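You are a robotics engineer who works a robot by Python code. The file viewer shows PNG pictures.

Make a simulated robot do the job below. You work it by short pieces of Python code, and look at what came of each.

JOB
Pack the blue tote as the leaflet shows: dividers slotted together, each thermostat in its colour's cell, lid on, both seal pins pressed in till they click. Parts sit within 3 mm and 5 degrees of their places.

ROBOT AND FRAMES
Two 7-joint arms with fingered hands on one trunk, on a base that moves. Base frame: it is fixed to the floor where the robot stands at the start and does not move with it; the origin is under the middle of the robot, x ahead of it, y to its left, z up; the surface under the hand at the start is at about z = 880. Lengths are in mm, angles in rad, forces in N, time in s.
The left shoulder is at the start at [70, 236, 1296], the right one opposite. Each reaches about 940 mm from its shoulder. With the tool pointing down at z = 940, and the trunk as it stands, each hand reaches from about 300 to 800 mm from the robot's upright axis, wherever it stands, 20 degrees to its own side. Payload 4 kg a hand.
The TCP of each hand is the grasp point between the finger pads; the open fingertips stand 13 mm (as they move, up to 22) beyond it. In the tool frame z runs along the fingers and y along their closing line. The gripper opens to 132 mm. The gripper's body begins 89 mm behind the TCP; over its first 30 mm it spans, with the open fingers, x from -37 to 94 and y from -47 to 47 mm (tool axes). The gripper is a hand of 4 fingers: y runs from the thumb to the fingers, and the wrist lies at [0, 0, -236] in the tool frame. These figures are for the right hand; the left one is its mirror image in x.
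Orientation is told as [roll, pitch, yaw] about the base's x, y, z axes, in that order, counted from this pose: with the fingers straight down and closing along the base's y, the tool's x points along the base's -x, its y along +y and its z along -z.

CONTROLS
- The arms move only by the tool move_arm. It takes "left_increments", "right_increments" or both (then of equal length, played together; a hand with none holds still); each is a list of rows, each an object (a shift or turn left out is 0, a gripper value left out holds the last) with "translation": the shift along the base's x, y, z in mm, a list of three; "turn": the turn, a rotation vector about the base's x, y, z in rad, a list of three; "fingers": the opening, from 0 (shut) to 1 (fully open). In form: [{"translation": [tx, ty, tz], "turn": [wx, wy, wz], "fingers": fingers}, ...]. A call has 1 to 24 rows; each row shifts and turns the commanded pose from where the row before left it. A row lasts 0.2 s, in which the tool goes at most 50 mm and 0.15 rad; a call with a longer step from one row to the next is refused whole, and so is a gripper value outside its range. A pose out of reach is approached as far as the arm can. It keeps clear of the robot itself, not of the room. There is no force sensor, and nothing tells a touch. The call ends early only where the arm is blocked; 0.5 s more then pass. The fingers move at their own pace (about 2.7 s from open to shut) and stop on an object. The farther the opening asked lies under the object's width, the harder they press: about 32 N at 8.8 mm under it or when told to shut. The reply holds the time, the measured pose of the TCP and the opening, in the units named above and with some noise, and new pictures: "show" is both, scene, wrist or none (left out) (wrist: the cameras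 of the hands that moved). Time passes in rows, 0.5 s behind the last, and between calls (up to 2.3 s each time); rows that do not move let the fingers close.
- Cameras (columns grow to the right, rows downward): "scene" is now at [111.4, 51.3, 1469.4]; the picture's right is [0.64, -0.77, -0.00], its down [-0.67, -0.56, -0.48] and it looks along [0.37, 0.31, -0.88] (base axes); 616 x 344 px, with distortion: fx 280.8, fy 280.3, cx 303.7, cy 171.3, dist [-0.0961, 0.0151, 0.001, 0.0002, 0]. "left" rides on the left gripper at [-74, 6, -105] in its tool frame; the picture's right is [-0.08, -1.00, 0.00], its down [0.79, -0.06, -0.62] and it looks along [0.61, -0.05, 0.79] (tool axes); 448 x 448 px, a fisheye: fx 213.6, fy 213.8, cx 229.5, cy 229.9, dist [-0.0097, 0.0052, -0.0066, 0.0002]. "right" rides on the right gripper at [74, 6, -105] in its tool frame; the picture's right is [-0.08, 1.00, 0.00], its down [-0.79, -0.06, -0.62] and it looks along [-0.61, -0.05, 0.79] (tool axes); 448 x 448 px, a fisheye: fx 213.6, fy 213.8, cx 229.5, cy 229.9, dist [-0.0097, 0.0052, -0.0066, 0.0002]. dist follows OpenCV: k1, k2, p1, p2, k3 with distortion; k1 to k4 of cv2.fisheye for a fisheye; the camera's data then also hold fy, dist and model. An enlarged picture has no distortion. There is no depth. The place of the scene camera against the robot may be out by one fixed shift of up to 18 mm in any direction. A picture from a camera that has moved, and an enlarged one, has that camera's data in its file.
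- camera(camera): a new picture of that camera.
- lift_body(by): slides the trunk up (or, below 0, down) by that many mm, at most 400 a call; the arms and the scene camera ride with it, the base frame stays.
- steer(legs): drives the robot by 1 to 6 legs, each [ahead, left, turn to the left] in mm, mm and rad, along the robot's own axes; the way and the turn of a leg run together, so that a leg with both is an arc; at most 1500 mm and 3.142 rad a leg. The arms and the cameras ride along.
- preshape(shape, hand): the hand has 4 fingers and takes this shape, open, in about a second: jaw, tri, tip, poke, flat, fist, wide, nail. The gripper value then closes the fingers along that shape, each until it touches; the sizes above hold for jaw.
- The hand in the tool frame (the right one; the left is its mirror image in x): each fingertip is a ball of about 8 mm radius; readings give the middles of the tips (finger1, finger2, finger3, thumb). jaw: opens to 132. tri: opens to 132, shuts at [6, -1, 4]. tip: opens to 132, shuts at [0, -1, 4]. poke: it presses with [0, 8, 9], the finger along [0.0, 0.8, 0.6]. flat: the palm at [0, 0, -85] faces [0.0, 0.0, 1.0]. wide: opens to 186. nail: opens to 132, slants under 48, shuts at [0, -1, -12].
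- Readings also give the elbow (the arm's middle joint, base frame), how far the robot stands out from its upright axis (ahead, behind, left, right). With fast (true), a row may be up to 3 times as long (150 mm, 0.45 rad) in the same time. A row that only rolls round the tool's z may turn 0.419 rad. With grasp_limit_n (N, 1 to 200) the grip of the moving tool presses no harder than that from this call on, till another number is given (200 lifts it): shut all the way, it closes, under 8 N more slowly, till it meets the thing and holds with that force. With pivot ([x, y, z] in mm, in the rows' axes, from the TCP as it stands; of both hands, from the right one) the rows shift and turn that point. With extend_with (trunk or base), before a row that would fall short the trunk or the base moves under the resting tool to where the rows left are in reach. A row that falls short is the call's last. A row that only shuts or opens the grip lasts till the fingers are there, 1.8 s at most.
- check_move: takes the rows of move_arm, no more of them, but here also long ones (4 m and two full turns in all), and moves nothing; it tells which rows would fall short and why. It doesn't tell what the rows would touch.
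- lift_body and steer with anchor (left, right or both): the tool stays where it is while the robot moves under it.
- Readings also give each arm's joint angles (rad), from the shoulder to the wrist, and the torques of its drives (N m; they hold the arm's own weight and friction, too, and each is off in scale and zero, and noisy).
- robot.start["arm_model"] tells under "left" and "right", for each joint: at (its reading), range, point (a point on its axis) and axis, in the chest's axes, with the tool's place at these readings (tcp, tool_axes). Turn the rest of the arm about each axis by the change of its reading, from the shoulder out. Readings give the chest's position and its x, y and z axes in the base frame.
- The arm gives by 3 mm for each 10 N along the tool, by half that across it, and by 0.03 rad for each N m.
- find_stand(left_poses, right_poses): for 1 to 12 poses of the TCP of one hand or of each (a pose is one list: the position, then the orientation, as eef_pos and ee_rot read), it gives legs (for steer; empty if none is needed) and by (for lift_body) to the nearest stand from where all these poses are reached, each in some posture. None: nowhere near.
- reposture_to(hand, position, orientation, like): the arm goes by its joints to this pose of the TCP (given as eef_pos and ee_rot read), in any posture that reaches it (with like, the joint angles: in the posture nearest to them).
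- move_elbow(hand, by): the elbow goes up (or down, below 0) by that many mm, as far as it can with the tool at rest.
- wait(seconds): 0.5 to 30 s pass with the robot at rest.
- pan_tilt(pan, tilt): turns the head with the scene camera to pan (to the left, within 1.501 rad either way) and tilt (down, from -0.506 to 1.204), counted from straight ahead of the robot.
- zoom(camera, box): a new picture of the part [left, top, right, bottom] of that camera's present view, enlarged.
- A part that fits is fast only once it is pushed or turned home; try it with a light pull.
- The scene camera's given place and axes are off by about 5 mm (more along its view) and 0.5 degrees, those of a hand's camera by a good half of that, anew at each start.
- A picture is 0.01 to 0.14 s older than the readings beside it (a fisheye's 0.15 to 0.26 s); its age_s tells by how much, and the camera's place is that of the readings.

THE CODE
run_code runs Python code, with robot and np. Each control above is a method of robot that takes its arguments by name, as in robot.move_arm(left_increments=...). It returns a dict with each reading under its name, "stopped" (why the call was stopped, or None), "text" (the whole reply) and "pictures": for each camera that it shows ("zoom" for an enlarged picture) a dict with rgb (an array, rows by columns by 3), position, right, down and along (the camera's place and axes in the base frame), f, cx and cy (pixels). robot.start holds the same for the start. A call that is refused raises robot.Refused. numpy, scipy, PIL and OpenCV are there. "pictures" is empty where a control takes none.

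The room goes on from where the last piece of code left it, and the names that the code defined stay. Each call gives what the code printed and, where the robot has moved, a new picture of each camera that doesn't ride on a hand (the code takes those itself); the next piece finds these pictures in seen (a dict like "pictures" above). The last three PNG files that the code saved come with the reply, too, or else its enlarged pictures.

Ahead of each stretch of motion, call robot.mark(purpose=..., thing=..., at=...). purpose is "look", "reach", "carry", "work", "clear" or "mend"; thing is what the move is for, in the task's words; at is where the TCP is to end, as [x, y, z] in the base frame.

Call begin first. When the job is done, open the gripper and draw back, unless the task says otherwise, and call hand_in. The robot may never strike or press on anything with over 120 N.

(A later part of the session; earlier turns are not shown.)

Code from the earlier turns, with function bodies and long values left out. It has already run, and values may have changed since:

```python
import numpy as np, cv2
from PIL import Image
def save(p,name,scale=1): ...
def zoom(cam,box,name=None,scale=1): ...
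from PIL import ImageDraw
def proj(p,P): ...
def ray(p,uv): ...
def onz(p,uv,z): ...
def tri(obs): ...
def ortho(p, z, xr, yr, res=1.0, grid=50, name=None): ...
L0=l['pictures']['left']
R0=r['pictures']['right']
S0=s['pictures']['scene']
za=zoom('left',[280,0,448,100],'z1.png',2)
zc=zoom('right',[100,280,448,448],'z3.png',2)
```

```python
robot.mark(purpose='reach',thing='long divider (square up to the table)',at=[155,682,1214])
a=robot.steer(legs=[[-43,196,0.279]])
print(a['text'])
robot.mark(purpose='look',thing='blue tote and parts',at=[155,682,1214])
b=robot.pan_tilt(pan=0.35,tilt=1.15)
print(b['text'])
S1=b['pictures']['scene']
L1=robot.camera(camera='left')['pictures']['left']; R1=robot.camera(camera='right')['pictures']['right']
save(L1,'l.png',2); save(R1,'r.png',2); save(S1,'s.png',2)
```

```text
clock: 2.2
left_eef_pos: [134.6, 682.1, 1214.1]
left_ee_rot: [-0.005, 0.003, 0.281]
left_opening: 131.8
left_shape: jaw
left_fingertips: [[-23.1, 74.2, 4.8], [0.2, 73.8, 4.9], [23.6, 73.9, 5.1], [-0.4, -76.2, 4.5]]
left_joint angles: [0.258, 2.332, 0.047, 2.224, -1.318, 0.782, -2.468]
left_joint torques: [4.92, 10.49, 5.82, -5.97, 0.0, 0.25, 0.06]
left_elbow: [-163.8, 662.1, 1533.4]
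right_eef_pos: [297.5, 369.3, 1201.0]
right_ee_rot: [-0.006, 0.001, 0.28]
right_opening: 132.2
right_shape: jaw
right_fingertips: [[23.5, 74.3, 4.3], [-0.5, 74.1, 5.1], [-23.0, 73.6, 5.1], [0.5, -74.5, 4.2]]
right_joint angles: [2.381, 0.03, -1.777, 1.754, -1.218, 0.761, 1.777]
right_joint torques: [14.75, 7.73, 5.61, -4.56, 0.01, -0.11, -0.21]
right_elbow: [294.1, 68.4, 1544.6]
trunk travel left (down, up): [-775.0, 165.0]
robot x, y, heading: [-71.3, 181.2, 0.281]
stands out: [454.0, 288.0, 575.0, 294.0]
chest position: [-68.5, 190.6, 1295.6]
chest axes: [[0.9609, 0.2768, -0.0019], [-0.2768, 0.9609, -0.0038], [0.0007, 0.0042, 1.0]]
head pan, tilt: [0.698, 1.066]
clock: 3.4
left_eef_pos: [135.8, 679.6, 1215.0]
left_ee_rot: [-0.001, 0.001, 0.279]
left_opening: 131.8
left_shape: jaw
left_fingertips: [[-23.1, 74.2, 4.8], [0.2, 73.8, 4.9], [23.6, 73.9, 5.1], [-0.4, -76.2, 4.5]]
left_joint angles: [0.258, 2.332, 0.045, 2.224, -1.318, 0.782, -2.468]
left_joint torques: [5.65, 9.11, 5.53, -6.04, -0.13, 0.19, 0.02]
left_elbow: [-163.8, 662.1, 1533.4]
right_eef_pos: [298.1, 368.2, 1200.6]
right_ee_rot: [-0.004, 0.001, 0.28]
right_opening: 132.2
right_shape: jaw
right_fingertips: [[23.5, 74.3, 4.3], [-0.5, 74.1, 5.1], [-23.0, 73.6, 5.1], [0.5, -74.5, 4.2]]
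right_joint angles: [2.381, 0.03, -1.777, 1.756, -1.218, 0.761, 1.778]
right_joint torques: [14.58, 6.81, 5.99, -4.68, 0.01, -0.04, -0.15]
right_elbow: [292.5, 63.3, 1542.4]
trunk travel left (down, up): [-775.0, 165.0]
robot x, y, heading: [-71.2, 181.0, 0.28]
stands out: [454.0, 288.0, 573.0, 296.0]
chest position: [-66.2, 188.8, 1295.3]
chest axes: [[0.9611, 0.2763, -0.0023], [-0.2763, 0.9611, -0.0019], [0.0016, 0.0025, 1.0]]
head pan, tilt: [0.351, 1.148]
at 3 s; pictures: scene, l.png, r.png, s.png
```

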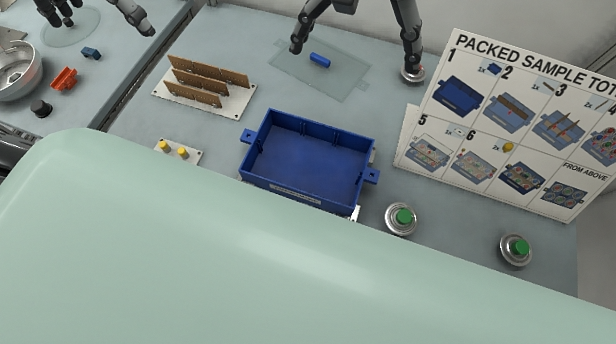

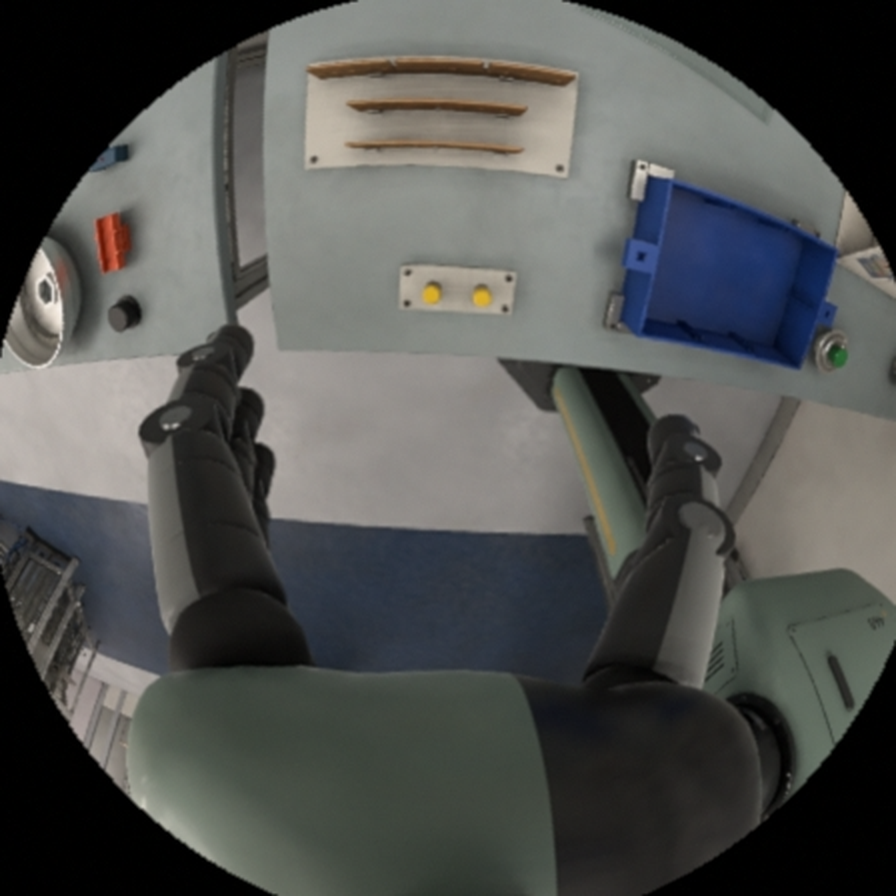

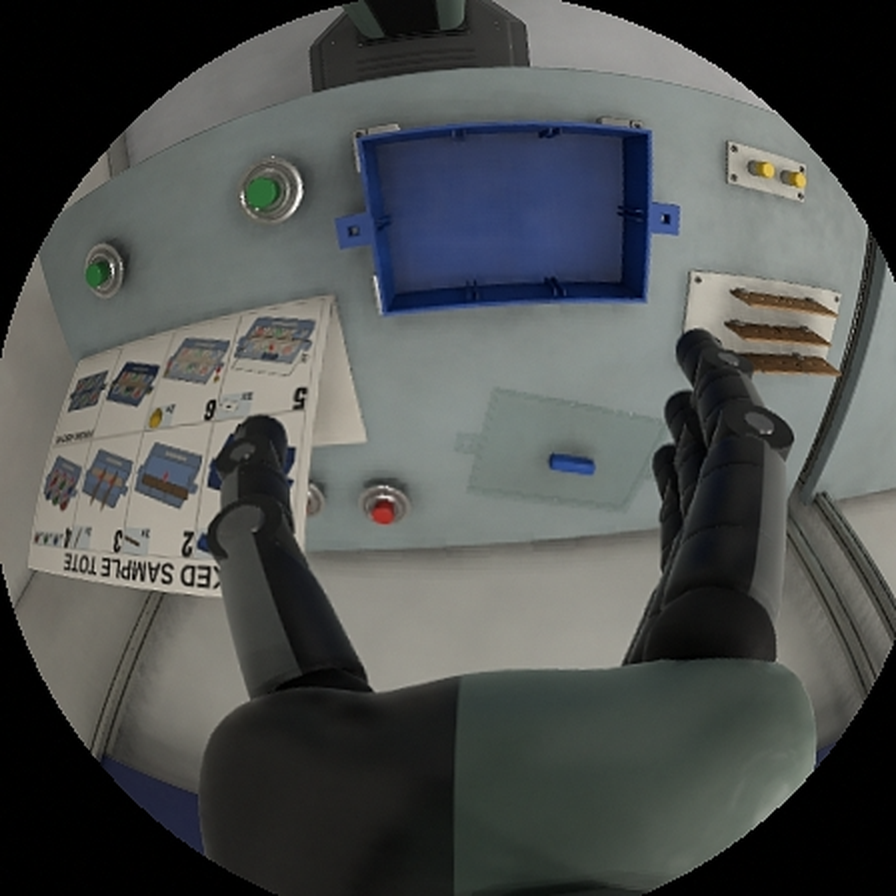

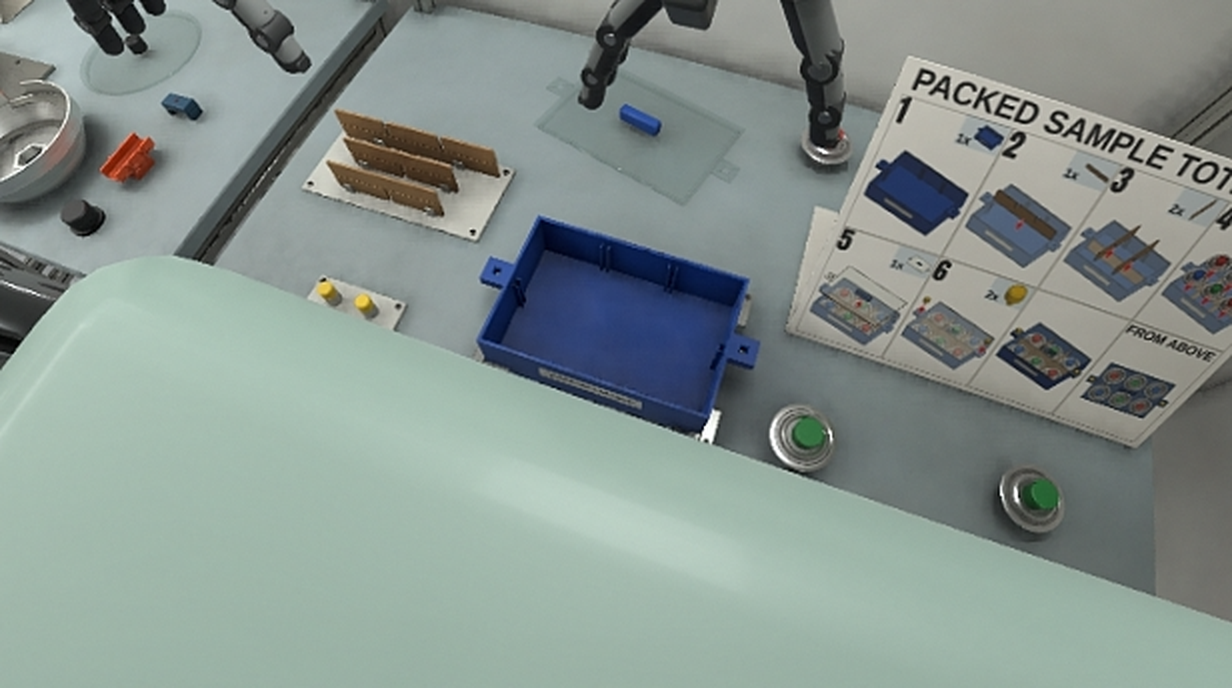

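```python
from scipy.spatial.transform import Rotation as Rot
PHI=0.28
RT=Rot.from_euler('z',PHI).as_matrix()
def W(t): return np.asarray(t,float)@RT.T   # table -> world
def T(w): return np.asarray(w,float)@RT     # world -> table
def zat(cam,Pt,half,base=None):
    # zoom on table-frame point Pt, half size in mm
    if base is None: base=robot.camera(camera=cam)['pictures'][cam]
    P=W(Pt); uv=proj(base,P)[0]; d=np.linalg.norm(P-base['position']); h=half/d*base['f']
    H,Wd=base['rgb'].shape[:2]
    hx=h*Wd/H
    box=[max(0,uv[0]-hx),max(0,uv[1]-h),min(Wd,uv[0]+hx),min(H,uv[1]+h)]
    z=robot.zoom(camera=cam,box=[int(round(b)) for b in box])['pictures']['zoom']; z['cam']=cam
    return z
def orth(p,z,ur,vr,res=0.25,grid=10,name=None,arr=False):
    us=np.arange(ur[1],ur[0],-res)-res/2; vs=np.arange(vr[1],vr[0],-res)-res/2
    U,V=np.meshgrid(us,vs,indexing='ij')
    uv=proj(p,W(np.stack([U.ravel(),V.ravel(),np.full(U.size,z)],-1))).reshape(U.shape+(2,)).astype(np.float32)
    im=cv2.remap(p['rgb'],uv[...,0],uv[...,1],cv2.INTER_CUBIC)
    if arr: return im,U,V
    I=Image.fromarray(im); d=ImageDraw.Draw(I,'RGBA')
    if grid:
        for x in np.arange(np.ceil(ur[0]/grid)*grid,ur[1],grid):
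            r=(ur[1]-x)/res; d.line([(0,r),(I.width,r)],fill=(255,255,0,45)); d.text((2,r),str(int(x)),fill=(255,255,0,255))
        for y in np.arange(np.ceil(vr[0]/grid)*grid,vr[1],grid):
            c=(vr[1]-y)/res; d.line([(c,0),(c,I.height)],fill=(255,255,0,45)); d.text((c+2,2),str(int(y)),fill=(255,255,0,255))
    if name: I.save(name)
    return I
Zs_rack=zat('scene',[450,650,900],85); save(Zs_rack,'z1.png',2)
Zs_tote=zat('scene',[340,320,920],115); save(Zs_tote,'z2.png',2)
Zl_rack=zat('left',[450,640,900],125); save(Zl_rack,'z3.png',2)
print(Zl_rack['f'],Zs_rack['f'])
```

```text
104.5 1461.0
at 3 s; pictures: z1.png, z2.png, z3.png
```

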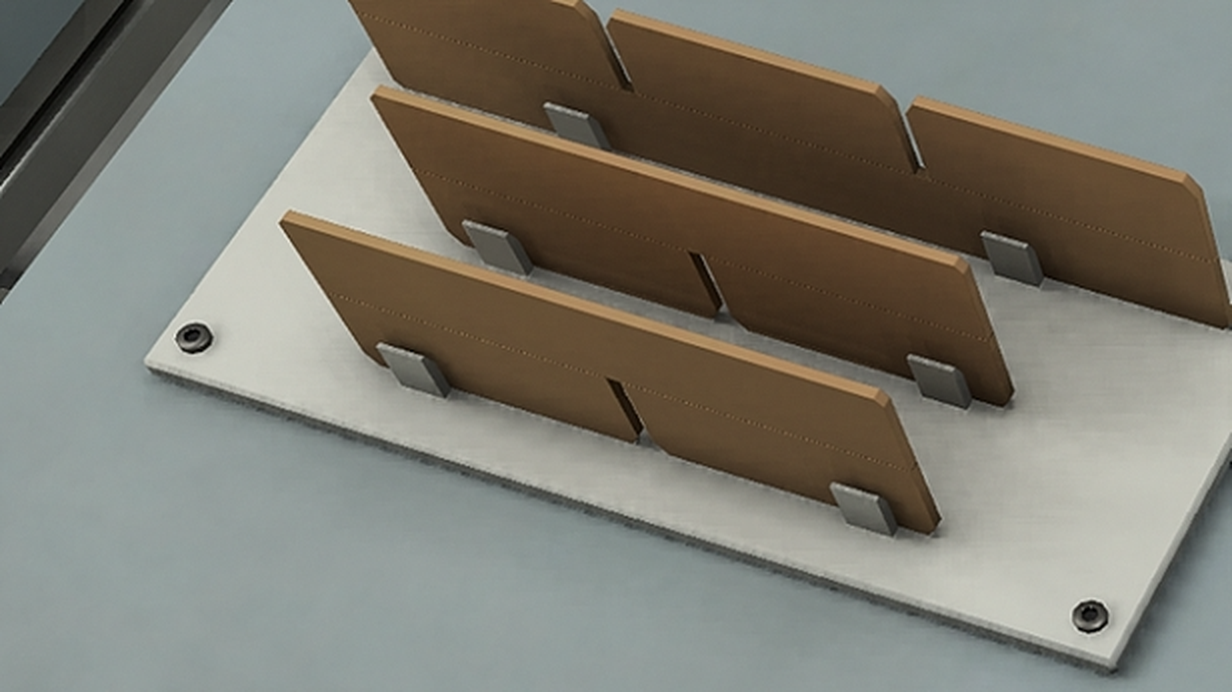

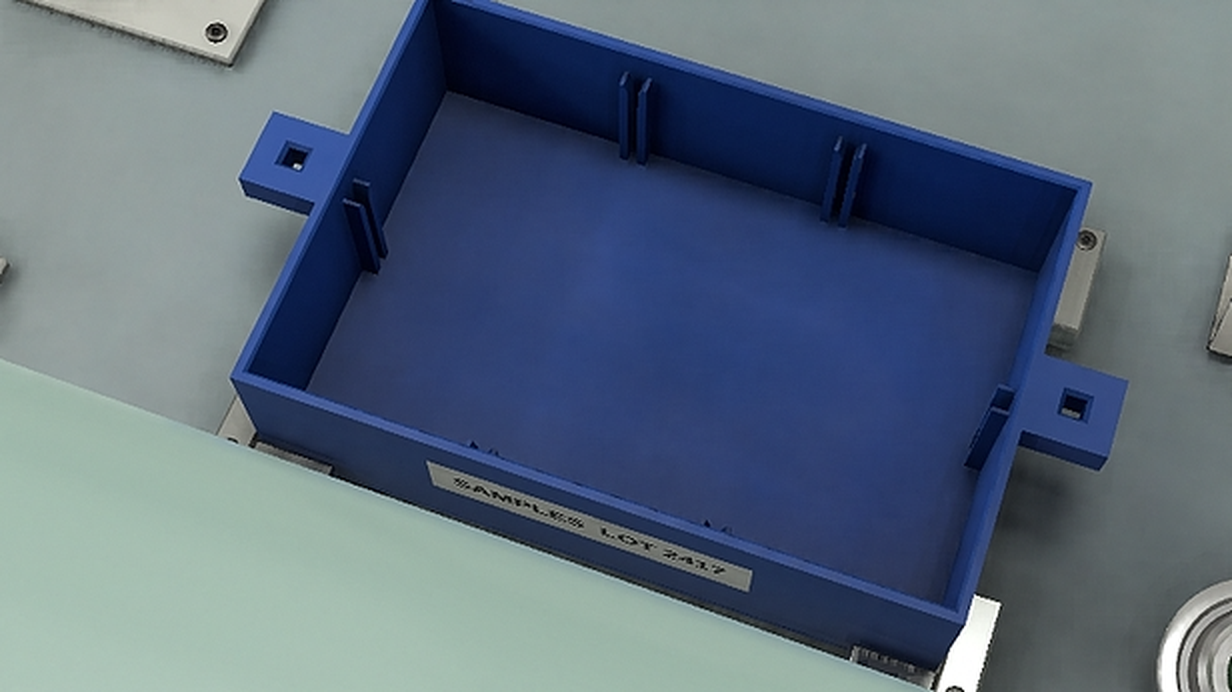

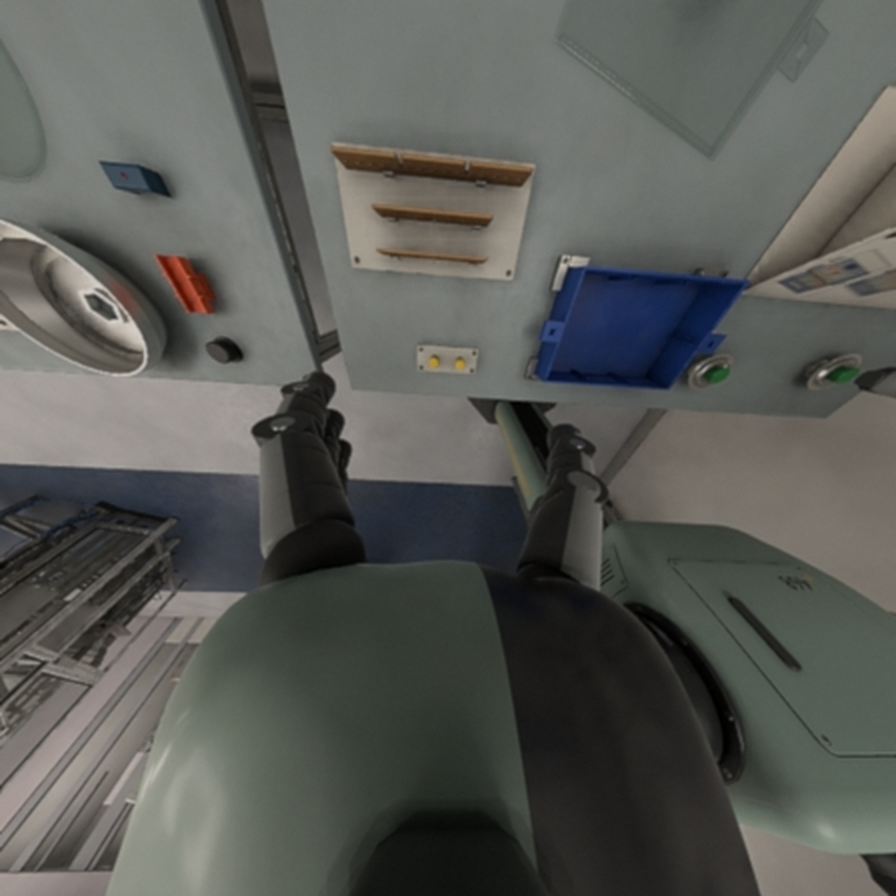

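```python
for box in [[200,200,260,260],[190,30,260,100],[150,20,300,100],[200,120,260,180],[300,80,420,200],[163,0,281,118],[163,10,281,128]]:
    z=robot.zoom(camera='left',box=box)['pictures']['zoom']
    print(box,z['f'],z['cx'],z['cy'],z['rgb'].shape,z['along'])
    c=[proj(L1,L1['position']+100*ray(z,q))[0].round(1) for q in [(0,0),(447,0),(0,447),(447,447),(224,224)]]
    print('   ',c)
```

```text
[200, 200, 260, 260] 1573.6 220.0 222.9 (448, 448, 3) [-0.578  -0.2181 -0.7863]
    [array([200., 200.]), array([259.9, 200. ]), array([200. , 259.9]), array([259.9, 259.9]), array([230., 230.])]
[190, 30, 260, 100] 630.5 244.4 888.0 (448, 448, 3) [-0.578  -0.2181 -0.7863]
    [array([175. ,  31.8]), array([274.9,  30.6]), array([159.9, 104.2]), array([287.8, 102.9]), array([224.2,  57.5])]
[150, 20, 300, 100] 375.3 239.7 671.2 (448, 448, 3) [-0.578  -0.2181 -0.7863]
    [array([152.6,  14.4]), array([296.6,  12.4]), array([117.9, 125.4]), array([328.1, 123.1]), array([223. ,  44.7])]
[200, 120, 260, 180] 1346.3 220.5 768.1 (448, 448, 3) [-0.578  -0.2181 -0.7863]
    [array([198. , 120.1]), array([261.8, 120.1]), array([195.5, 180.3]), array([264.4, 180.3]), array([230. , 147.9])]
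[300, 80, 420, 200] 224.3 -33.1 480.7 (448, 448, 3) [-0.578  -0.2181 -0.7863]
    [array([245.9,  -8. ]), array([413.4,  45.6]), array([260.6, 198.2]), array([467.1, 213.2]), array([381.5,  77.9])]
[163, 0, 281, 118] 104.5 223.8 223.8 (448, 448, 3) [-0.578  -0.2181 -0.7863]
    [array([45.5, 45.7]), array([413.2,  45.5]), array([ 45.2, 413.8]), array([413.5, 414. ]), array([229.9, 230.3])]
[163, 10, 281, 128] 339.1 247.3 623.4 (448, 448, 3) [-0.578  -0.2181 -0.7863]
    [array([144. ,  14.2]), array([299.6,  10.7]), array([103.1, 139.6]), array([335.7, 136. ]), array([218.8,  46. ])]
at 3 s; pictures: 032_zoom.png, 033_zoom.png, 034_zoom.png
```

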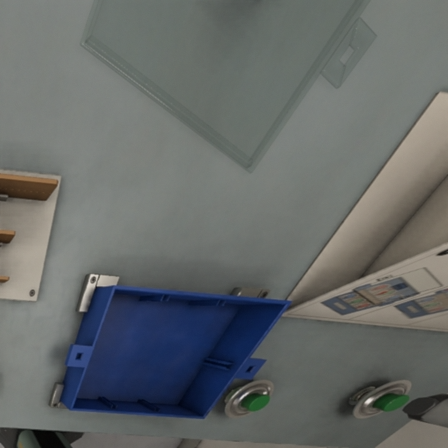

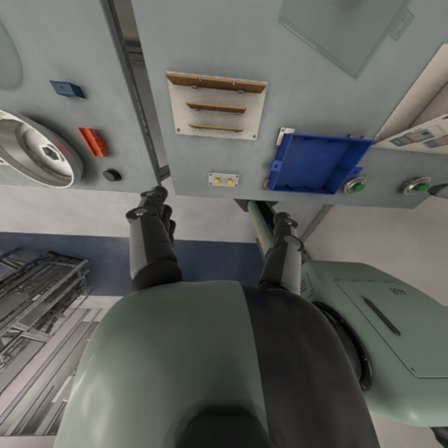

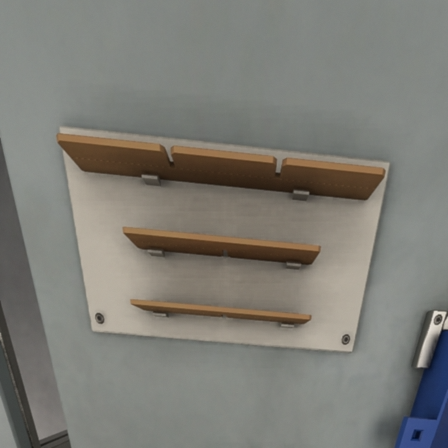

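```python
def zat(cam,Pt,half,base=None):
    if base is None: base=robot.camera(camera=cam)['pictures'][cam]
    P=W(Pt); uv=proj(base,P)[0]; d=np.linalg.norm(P-base['position']); h=half/d*base['f']
    H,Wd=base['rgb'].shape[:2]
    hx=h*Wd/H
    box=[max(0,uv[0]-hx),max(0,uv[1]-h),min(Wd,uv[0]+hx),min(H,uv[1]+h)]
    z=robot.zoom(camera=cam,box=[int(round(b)) for b in box])['pictures']['zoom']; z['cam']=cam
    return z
Zl_rack=robot.zoom(camera='left',box=[150,25,295,95])['pictures']['zoom']
a=orth(Zl_rack,885,(370,560),(500,800),0.33,20)
Zl_pin=zat('left',[275,595,890],60,L1)
b=orth(Zl_pin,885,(230,320),(500,800),0.33,20)
I=Image.new('RGB',(a.width,a.height+b.height)); I.paste(a,(0,0)); I.paste(b,(0,a.height)); I.save('o1.png')
Zr_tote=robot.zoom(camera='right',box=[165,55,345,165])['pictures']['zoom']
orth(Zr_tote,942,(220,450),(150,500),0.33,20,'o2.png')
orth(Zs_tote,942,(220,450),(150,500),0.33,20,'o3.png')
```

```text
at 3 s; pictures: o1.png, o2.png, o3.png
```

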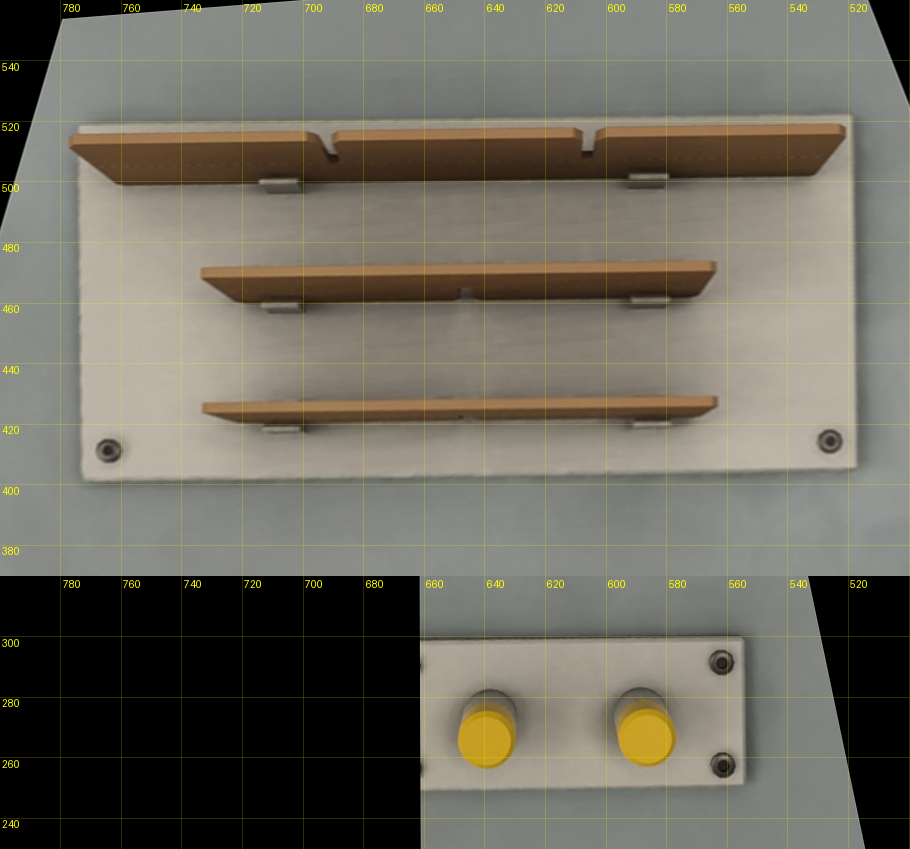

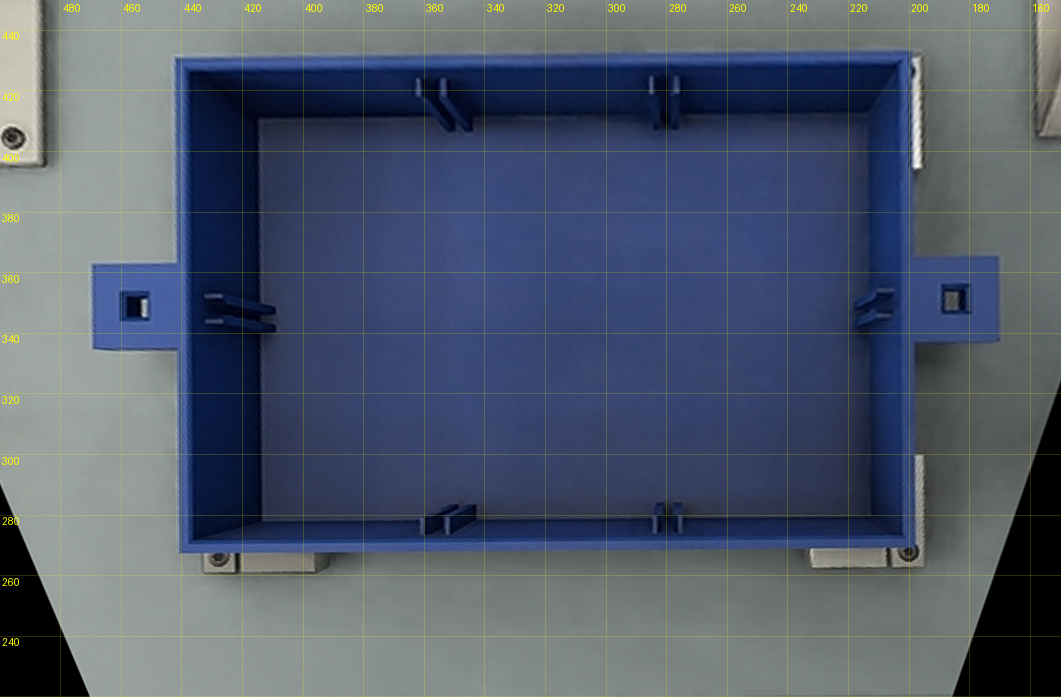

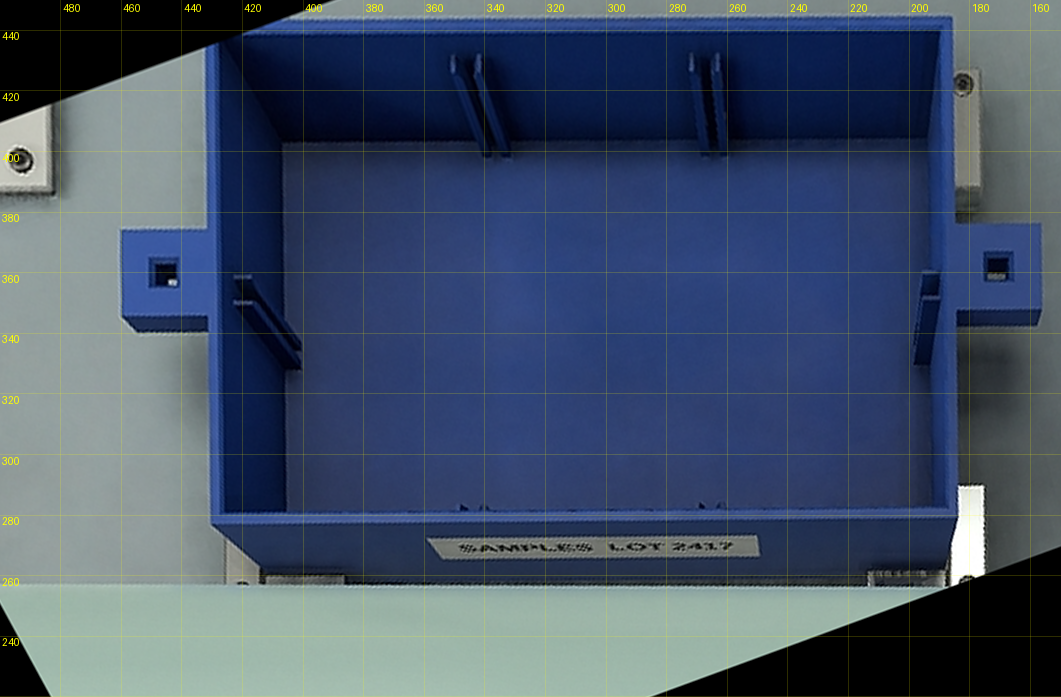

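```python
F={'RSnl':[411,764,886],'RSnr':[414,526,886],'PSfr':[291,562,886],'PSnr':[257,561,886],'PSfl':[291,663,886],'PSnl':[256,663,886],
'EL':[348.5,455,942],'ER':[351,184.5,942],'TFL':[430.5,442,942],'TFR':[433,199,942],'TNL':[267.5,440.5,942],'TNR':[270,198,942],
'P1':[275,638,912],'P2':[276,588,912]}
F={k:np.array(v,float) for k,v in F.items()}
def patches(items,name,half=12,res=0.1,cols=5):
    # items: (label, pic, centre)
    n=int(2*half/res); rows=(len(items)+cols-1)//cols
    I=Image.new('RGB',(cols*(n+4),rows*(n+4)))
    for i,(lab,p,c) in enumerate(items):
        im,U,V=orth(p,c[2],(c[0]-half,c[0]+half),(c[1]-half,c[1]+half),res,arr=True)
        im=np.clip(255*(im/255.)**0.7,0,255).astype(np.uint8)
        J=Image.fromarray(im); d=ImageDraw.Draw(J,'RGBA')
        for k in np.arange(-half,half+.01,2):
            q=(half+k)/res; al=130 if abs(k)<1e-6 else 35
            d.line([(q,0),(q,n)],fill=(255,255,0,al)); d.line([(0,q),(n,q)],fill=(255,255,0,al))
        d.text((3,3),lab,fill=(255,0,0,255))
        I.paste(J,((i%cols)*(n+4),(i//cols)*(n+4)))
    I.save(name)
V1={}
for cam,base,off in [('left',L1,[0,0,0]),('right',R1,[0,0,0]),('scene',S1,[11,-12,0])]:
    it=[]
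    for k,c in F.items():
        c=c+np.array(off)
        try:
            z=zat(cam,c,45 if cam!='scene' else 30,base)
        except Exception as e:
            print(cam,k,e); continue
        V1[cam,k]=(z,c); it.append((k,z,c))
    patches(it,cam+'.png')
```

```text
at 3 s; pictures: left.png, right.png, scene.png
```

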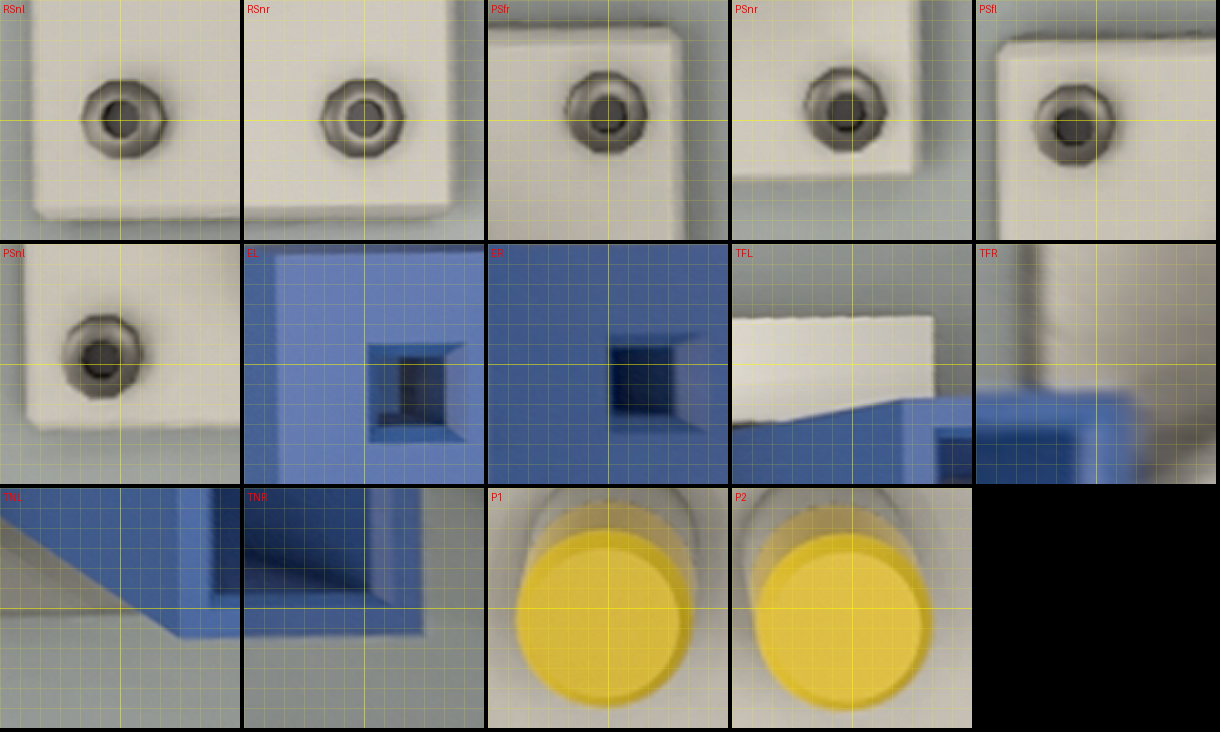

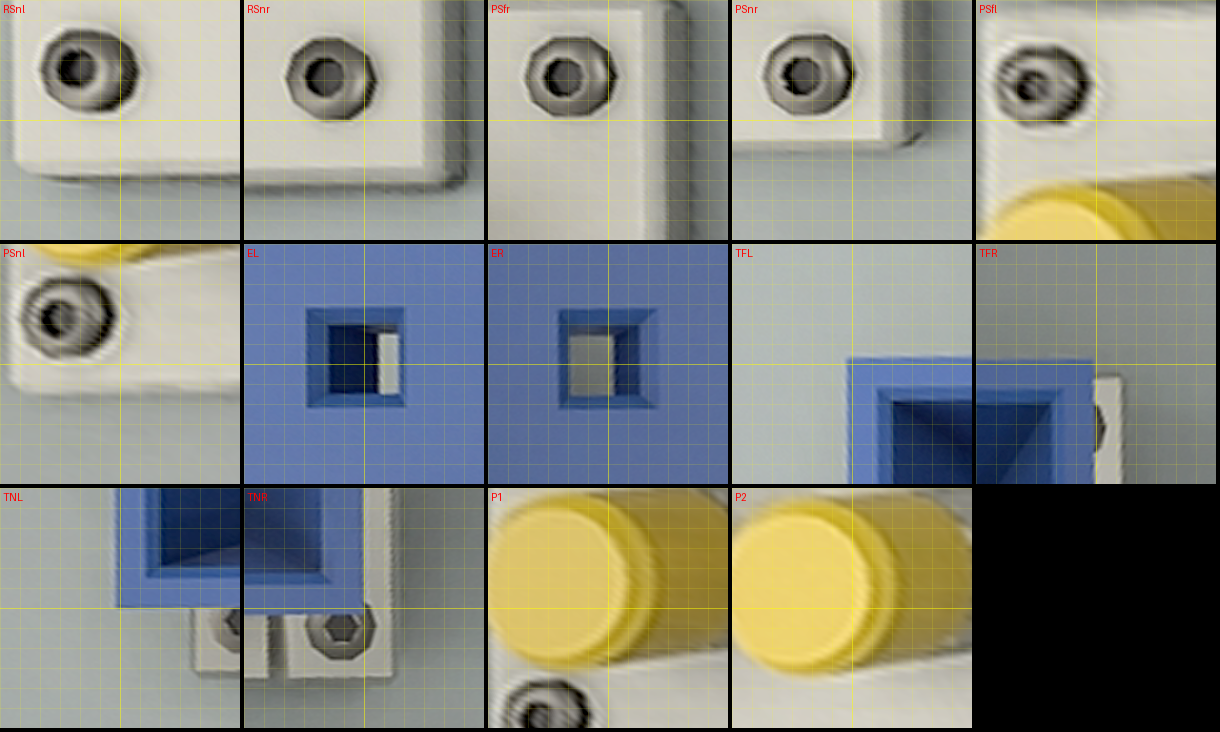

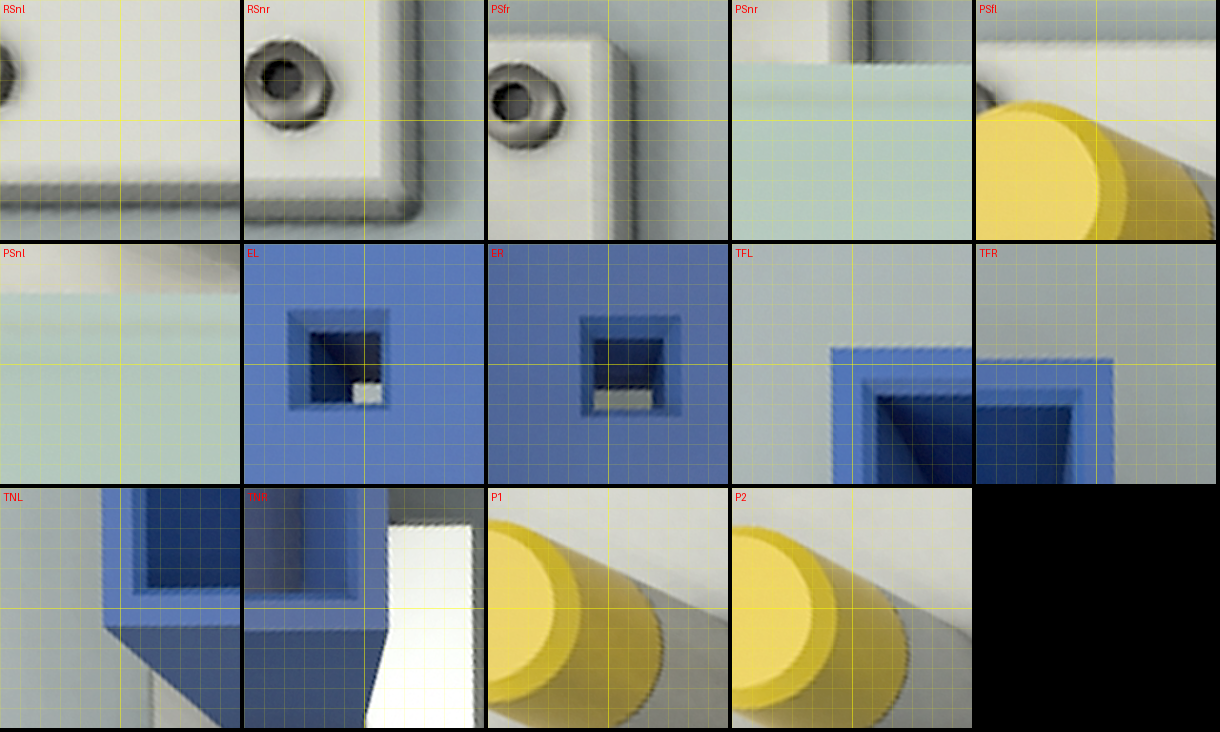

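```python
from scipy.optimize import least_squares
OBS=[]  # (view, cam, feat, dir_cam, sigma_rad)
VIEWS={}
def camR(p):
    R=np.stack([p['right'],p['down'],p['along']],1); u,_,vt=np.linalg.svd(R); return u@vt
def addobs(view,cam,feat,p,Pt,sig_mm=0.2):
    # p: raw picture, Pt: table-frame point that lies on the ray in raw picture p
    R=camR(p); d=W(Pt)-p['position']; n=np.linalg.norm(d)
    if 'raw' in p: VIEWS.setdefault(view,(cam,)+p['raw'])
    else: VIEWS.setdefault(view,(cam,R,p['position'].copy()))
    OBS.append((view,cam,feat,R.T@d/n,sig_mm/n))
def readp(items,idx,xy,half=12,res=0.1,cols=5):
    n=int(2*half/res); lab,p,c=items[idx]
    x=xy[0]-(idx%cols)*(n+4); y=xy[1]-(idx//cols)*(n+4)
    return c+np.array([half-y*res,half-x*res,0])
keys=list(F)
rd={'left':dict(RSnl=(120,119),RSnr=(365,119),PSfr=(608,114),PSnr=(846,111),PSfl=(1073,127),PSnl=(100,359),EL=(417.5,392.5),ER=(658,383),TFL=(902,399),TNL=(178,638),TNR=(424,635),P1=(599,623),P2=(842,627)),
'right':dict(RSnl=(76,68),RSnr=(324,77),PSfr=(563,76),PSnr=(801,75),PSfl=(1032,86),PSnl=(58,316),EL=(355.5,357.5),ER=(608,358.5),TFL=(847,358),TFR=(1093,360),TNL=(117,607),TNR=(362,614),P1=(551,582),P2=(792,589)),
'scene':dict(RSnr=(281,79),PSfr=(512,101),EL=(339,360),ER=(631,366),TFL=(831,348),TFR=(1113,359),TNL=(103,627),TNR=(388,630),P1=(478,611),P2=(736,616))}
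for cam in rd:
    items=[(k,)+V1[cam,k] for k in keys]
    for k,xy in rd[cam].items():
        i=keys.index(k); addobs(cam+'1',cam,k,items[i][1],readp(items,i,xy),0.3)
it0=[('L0 '+k,L0,F[k]) for k in ['RSnr','PSfr','PSnr','EL','ER','TFL','TFR','TNL','TNR']]+[('R0 '+k,zc if k in('TFL','RSnr') else R0,F[k]) for k in ['ER','TFR','TNR','TFL','RSnr']]
patches(it0,'p.png')
```

```text
at 3 s; pictures: p.png
```

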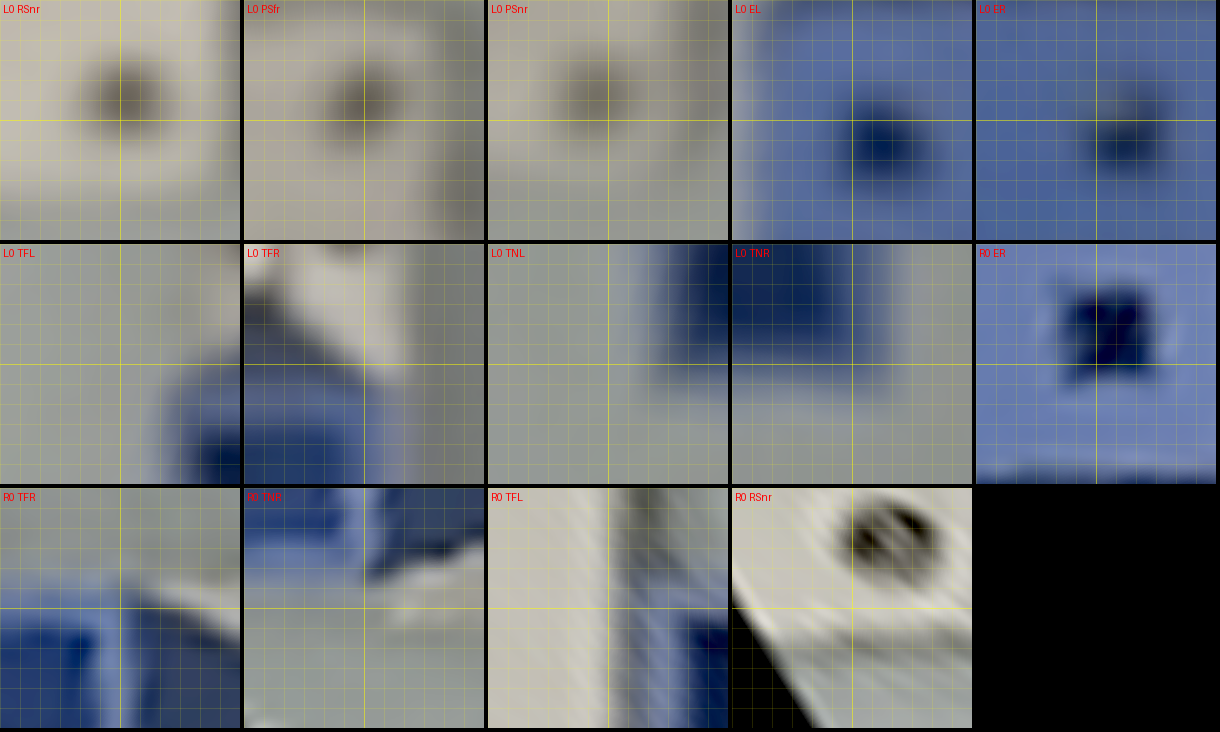

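```python
for i,xy in {0:(126,100),1:(362,104),2:(596,98),3:(888,143),4:(1135,137),5:(160,382),7:(640,400),8:(895,398)}.items():
    addobs('left0','left',it0[i][0][3:],L0,readp(it0,i,xy),0.8)
for i,xy in {9:(1108,334),10:(132,587),11:(372,585),13:(885,545)}.items():
    addobs('right0','right',it0[i][0][3:],R0,readp(it0,i,xy),0.8)
CAL={c:np.zeros(6) for c in ['left','right','scene']}
VD={}
FLAT=[['EL','ER','TFL','TFR','TNL','TNR'],['RSnl','RSnr','PSfr','PSnr','PSfl','PSnl'],['P1','P2']]
def ba(verbose=True,vs=0.4,vr=0.001):
    global CAL,VD
    fk=sorted({o[2] for o in OBS}); vk=list(VIEWS); ck=['left','right','scene']
    x0=np.concatenate([np.concatenate([CAL[c] for c in ck]),np.concatenate([VD.get(v,np.zeros(6)) for v in vk]),np.concatenate([F[k] for k in fk])])
    def unpack(x):
        return {c:x[6*i:6*i+6] for i,c in enumerate(ck)},{v:x[18+6*i:24+6*i] for i,v in enumerate(vk)},{k:x[18+6*len(vk)+3*i:21+6*len(vk)+3*i] for i,k in enumerate(fk)}
    def res(x,det=False):
        C,Vd,Fe=unpack(x); r=[]; PS={}
        for v in vk:
            cam,R,p=VIEWS[v]
            PS[v]=(Rot.from_rotvec(Vd[v][3:]/1000).as_matrix()@R@Rot.from_rotvec(C[cam][3:]/1000).as_matrix(),p+R@C[cam][:3]+Vd[v][:3])
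        dd=[]
        for v,cam,k,d,sg in OBS:
            R,p=PS[v]; q=R.T@(W(Fe[k])-p); n=np.linalg.norm(q); e=q/n-d; r.append(e/sg); dd.append((v,k,round(float(np.linalg.norm(e)*n),2)))
        if det: return dd
        for c in ck: r.append(C[c]/(np.array([2,2,3,4,4,4.]) if c!='scene' else np.array([10,10,10,7,7,7.])))
        for v in vk:
            s=3 if v.endswith('t0') else 1
            r.append(Vd[v]/(s*np.array([vs]*3+[vr*1000]*3)))
        for g in FLAT:
            g=[k for k in g if k in Fe]
            if len(g)>1:
                zz=np.array([Fe[k][2] for k in g]); r.append((zz-zz.mean())/0.1)
        for k in fk: r.append((Fe[k]-F[k])/100)
        return np.concatenate(r)
    s=least_squares(res,x0,loss='soft_l1',f_scale=2)
    CAL,VD,Fe=unpack(s.x)
    for k in fk: F[k]=Fe[k].copy()
    cov=np.linalg.inv(s.jac.T@s.jac); sd=np.sqrt(np.diag(cov)); Cs,_,Fs=unpack(sd)
    if verbose:
        for c in ck: print(c,CAL[c].round(2),'+-',Cs[c].round(1))
        for k in fk: print(k,F[k].round(1),Fs[k].round(1))
        dd=res(s.x,True); print('worst',sorted(dd,key=lambda t:-t[2])[:6],'rms',np.sqrt(np.mean([t[2]**2 for t in dd])).round(2))
        for v in vk: print(v,VD[v].round(1))
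def cal(p,cam=None,view=None):
    cam=cam or p['cam']
    R,pos=p['raw'] if 'raw' in p else (camR(p),p['position'].copy())
    q=dict(p); q['raw']=(R,pos); q['cam']=cam
    vd=VD.get(view,np.zeros(6))
    R2=Rot.from_rotvec(vd[3:]/1000).as_matrix()@R@Rot.from_rotvec(CAL[cam][3:]/1000).as_matrix()
    q['position']=pos+R@CAL[cam][:3]+vd[:3]; q['right'],q['down'],q['along']=R2.T
    return q
ba()
```

```text
left [-1.31  0.41 -1.29  3.52 -1.19 -0.84] +- [1.8 1.7 1.9 2.8 2.  2.2]
right [-3.71 -0.04  1.09  3.3   4.57 -1.5 ] +- [1.9 1.7 1.9 2.3 2.2 2.2]
scene [-16.89   2.62   7.3   -5.23   7.04  -4.05] +- [2.4 2.4 2.2 3.1 3.1 2.5]
EL [347.5 452.  943.3] [1.8 1.8 2.3]
ER [350.9 182.5 943.3] [1.8 2.  2.3]
P1 [275.1 641.2 911.8] [1.9 2.  2.5]
P2 [275.7 591.2 911.8] [1.8 1.9 2.5]
PSfl [291.9 667.6 885.3] [1.9 2.1 2.5]
PSfr [293.3 564.1 885.3] [1.8 1.9 2.5]
PSnl [258.1 667.3 885.3] [1.9 2.1 2.5]
PSnr [259.4 563.7 885.3] [1.8 1.9 2.5]
RSnl [413.4 767.  885.3] [2.2 2.4 2.5]
RSnr [416.3 527.7 885.3] [2.  1.9 2.5]
TFL [428.9 439.1 943.3] [1.9 1.8 2.3]
TFR [432.  197.5 943.3] [1.9 2.  2.3]
TNL [266.4 437.1 943.3] [1.7 1.7 2.3]
TNR [269.3 195.6 943.3] [1.8 1.9 2.3]
worst [('left0', 'TNL', 0.86), ('left0', 'TFL', 0.73), ('left0', 'TNR', 0.41), ('left0', 'RSnr', 0.36), ('left0', 'PSfr', 0.36), ('right0', 'TNR', 0.31)] rms 0.22
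left1 [ 0.1  0.1  0.1  0.1 -0.2 -0.2]
right1 [ 0.1 -0.1 -0.1 -0.1  0.   0.1]
scene1 [-0.   0.  -0.  -0.2 -0.   0. ]
left0 [-0.9 -0.3 -0.8  0.2  0.5  1.8]
right0 [-0.5  0.4  0.5  2.7  1.   1. ]
at 3 s; pictures: none, as the robot has not moved
```

```python
def plane(p,o,ex,ey,xr,yr,res=0.25,grid=10,name=None,gam=0.8,arr=False):
    # table frame; picture right = ex, up = ey
    xs=np.arange(xr[0],xr[1],res)+res/2; ys=np.arange(yr[1],yr[0],-res)-res/2
    Y,X=np.meshgrid(ys,xs,indexing='ij')
    P=np.asarray(o,float)+X.ravel()[:,None]*np.asarray(ex,float)+Y.ravel()[:,None]*np.asarray(ey,float)
    uv=proj(p,W(P)).reshape(X.shape+(2,)).astype(np.float32)
    im=cv2.remap(p['rgb'],uv[...,0],uv[...,1],cv2.INTER_CUBIC)
    if arr: return im,xs,ys
    im=np.clip(255*(im/255.)**gam,0,255).astype(np.uint8)
    I=Image.fromarray(im); d=ImageDraw.Draw(I,'RGBA')
    if grid:
        for y in np.arange(np.ceil(yr[0]/grid)*grid,yr[1],grid):
            r=(yr[1]-y)/res; d.line([(0,r),(I.width,r)],fill=(255,255,0,110 if abs(y)<1e-6 else 45)); d.text((2,r),'%g'%y,fill=(255,255,0,255))
        for x in np.arange(np.ceil(xr[0]/grid)*grid,xr[1],grid):
            c=(x-xr[0])/res; d.line([(c,0),(c,I.height)],fill=(255,255,0,110 if abs(x)<1e-6 else 45)); d.text((c+2,2),'%g'%x,fill=(255,255,0,255))
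    if name: I.save(name)
    return I
def stack(ims,name,horiz=False):
    if horiz:
        I=Image.new('RGB',(sum(i.width+4 for i in ims),max(i.height for i in ims))); x=0
        for i in ims: I.paste(i,(x,0)); x+=i.width+4
    else:
        I=Image.new('RGB',(max(i.width for i in ims),sum(i.height+4 for i in ims))); y=0
        for i in ims: I.paste(i,(0,y)); y+=i.height+4
    I.save(name); return I
def axes(a): return np.array([np.cos(a),np.sin(a),0]),np.array([np.sin(a),-np.cos(a),0])  # ahead, right
EZ=np.array([0,0,1.])
def frames():
    global ra,rf,rr,ro,ta,tf,tr_,to
    d=F['RSnr']-F['RSnl']; ra=np.arctan2(d[0],-d[1]); rf,rr=axes(ra); ro=(F['RSnr']+F['RSnl'])/2
    d=(F['TFR']-F['TFL']+F['TNR']-F['TNL']+F['ER']-F['EL']); ta=np.arctan2(d[0],-d[1]); tf,tr_=axes(ta); to=np.mean([F[k] for k in FLAT[0]],0)
    print('rack',round(ra,4),ro.round(1),'tote',round(ta,4),to.round(1))
frames()
Zs_rack2=zat('scene',[475,640,905],105,S1)
cs=cal(Zs_rack2,'scene','scene1'); cl=cal(Zl_rack,'left','left1')
o0=ro*[1,1,0]
stack([plane(cl,o0+[0,0,883.5],rr,rf,(-135,135),(-10,120),0.22),plane(cl,o0+[0,0,930],rr,rf,(-135,135),(-10,120),0.22)],'o1.png')
stack([plane(cs,o0+[0,0,883.5],rr,rf,(-135,135),(-10,120),0.22),plane(cs,o0+[0,0,930],rr,rf,(-135,135),(-10,120),0.22)],'o2.png')
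```

```text
rack 0.0124 [414.8 647.4 885.3] tote 0.0126 [349.2 317.3 943.3]
at 3 s; pictures: o1.png, o2.png
```

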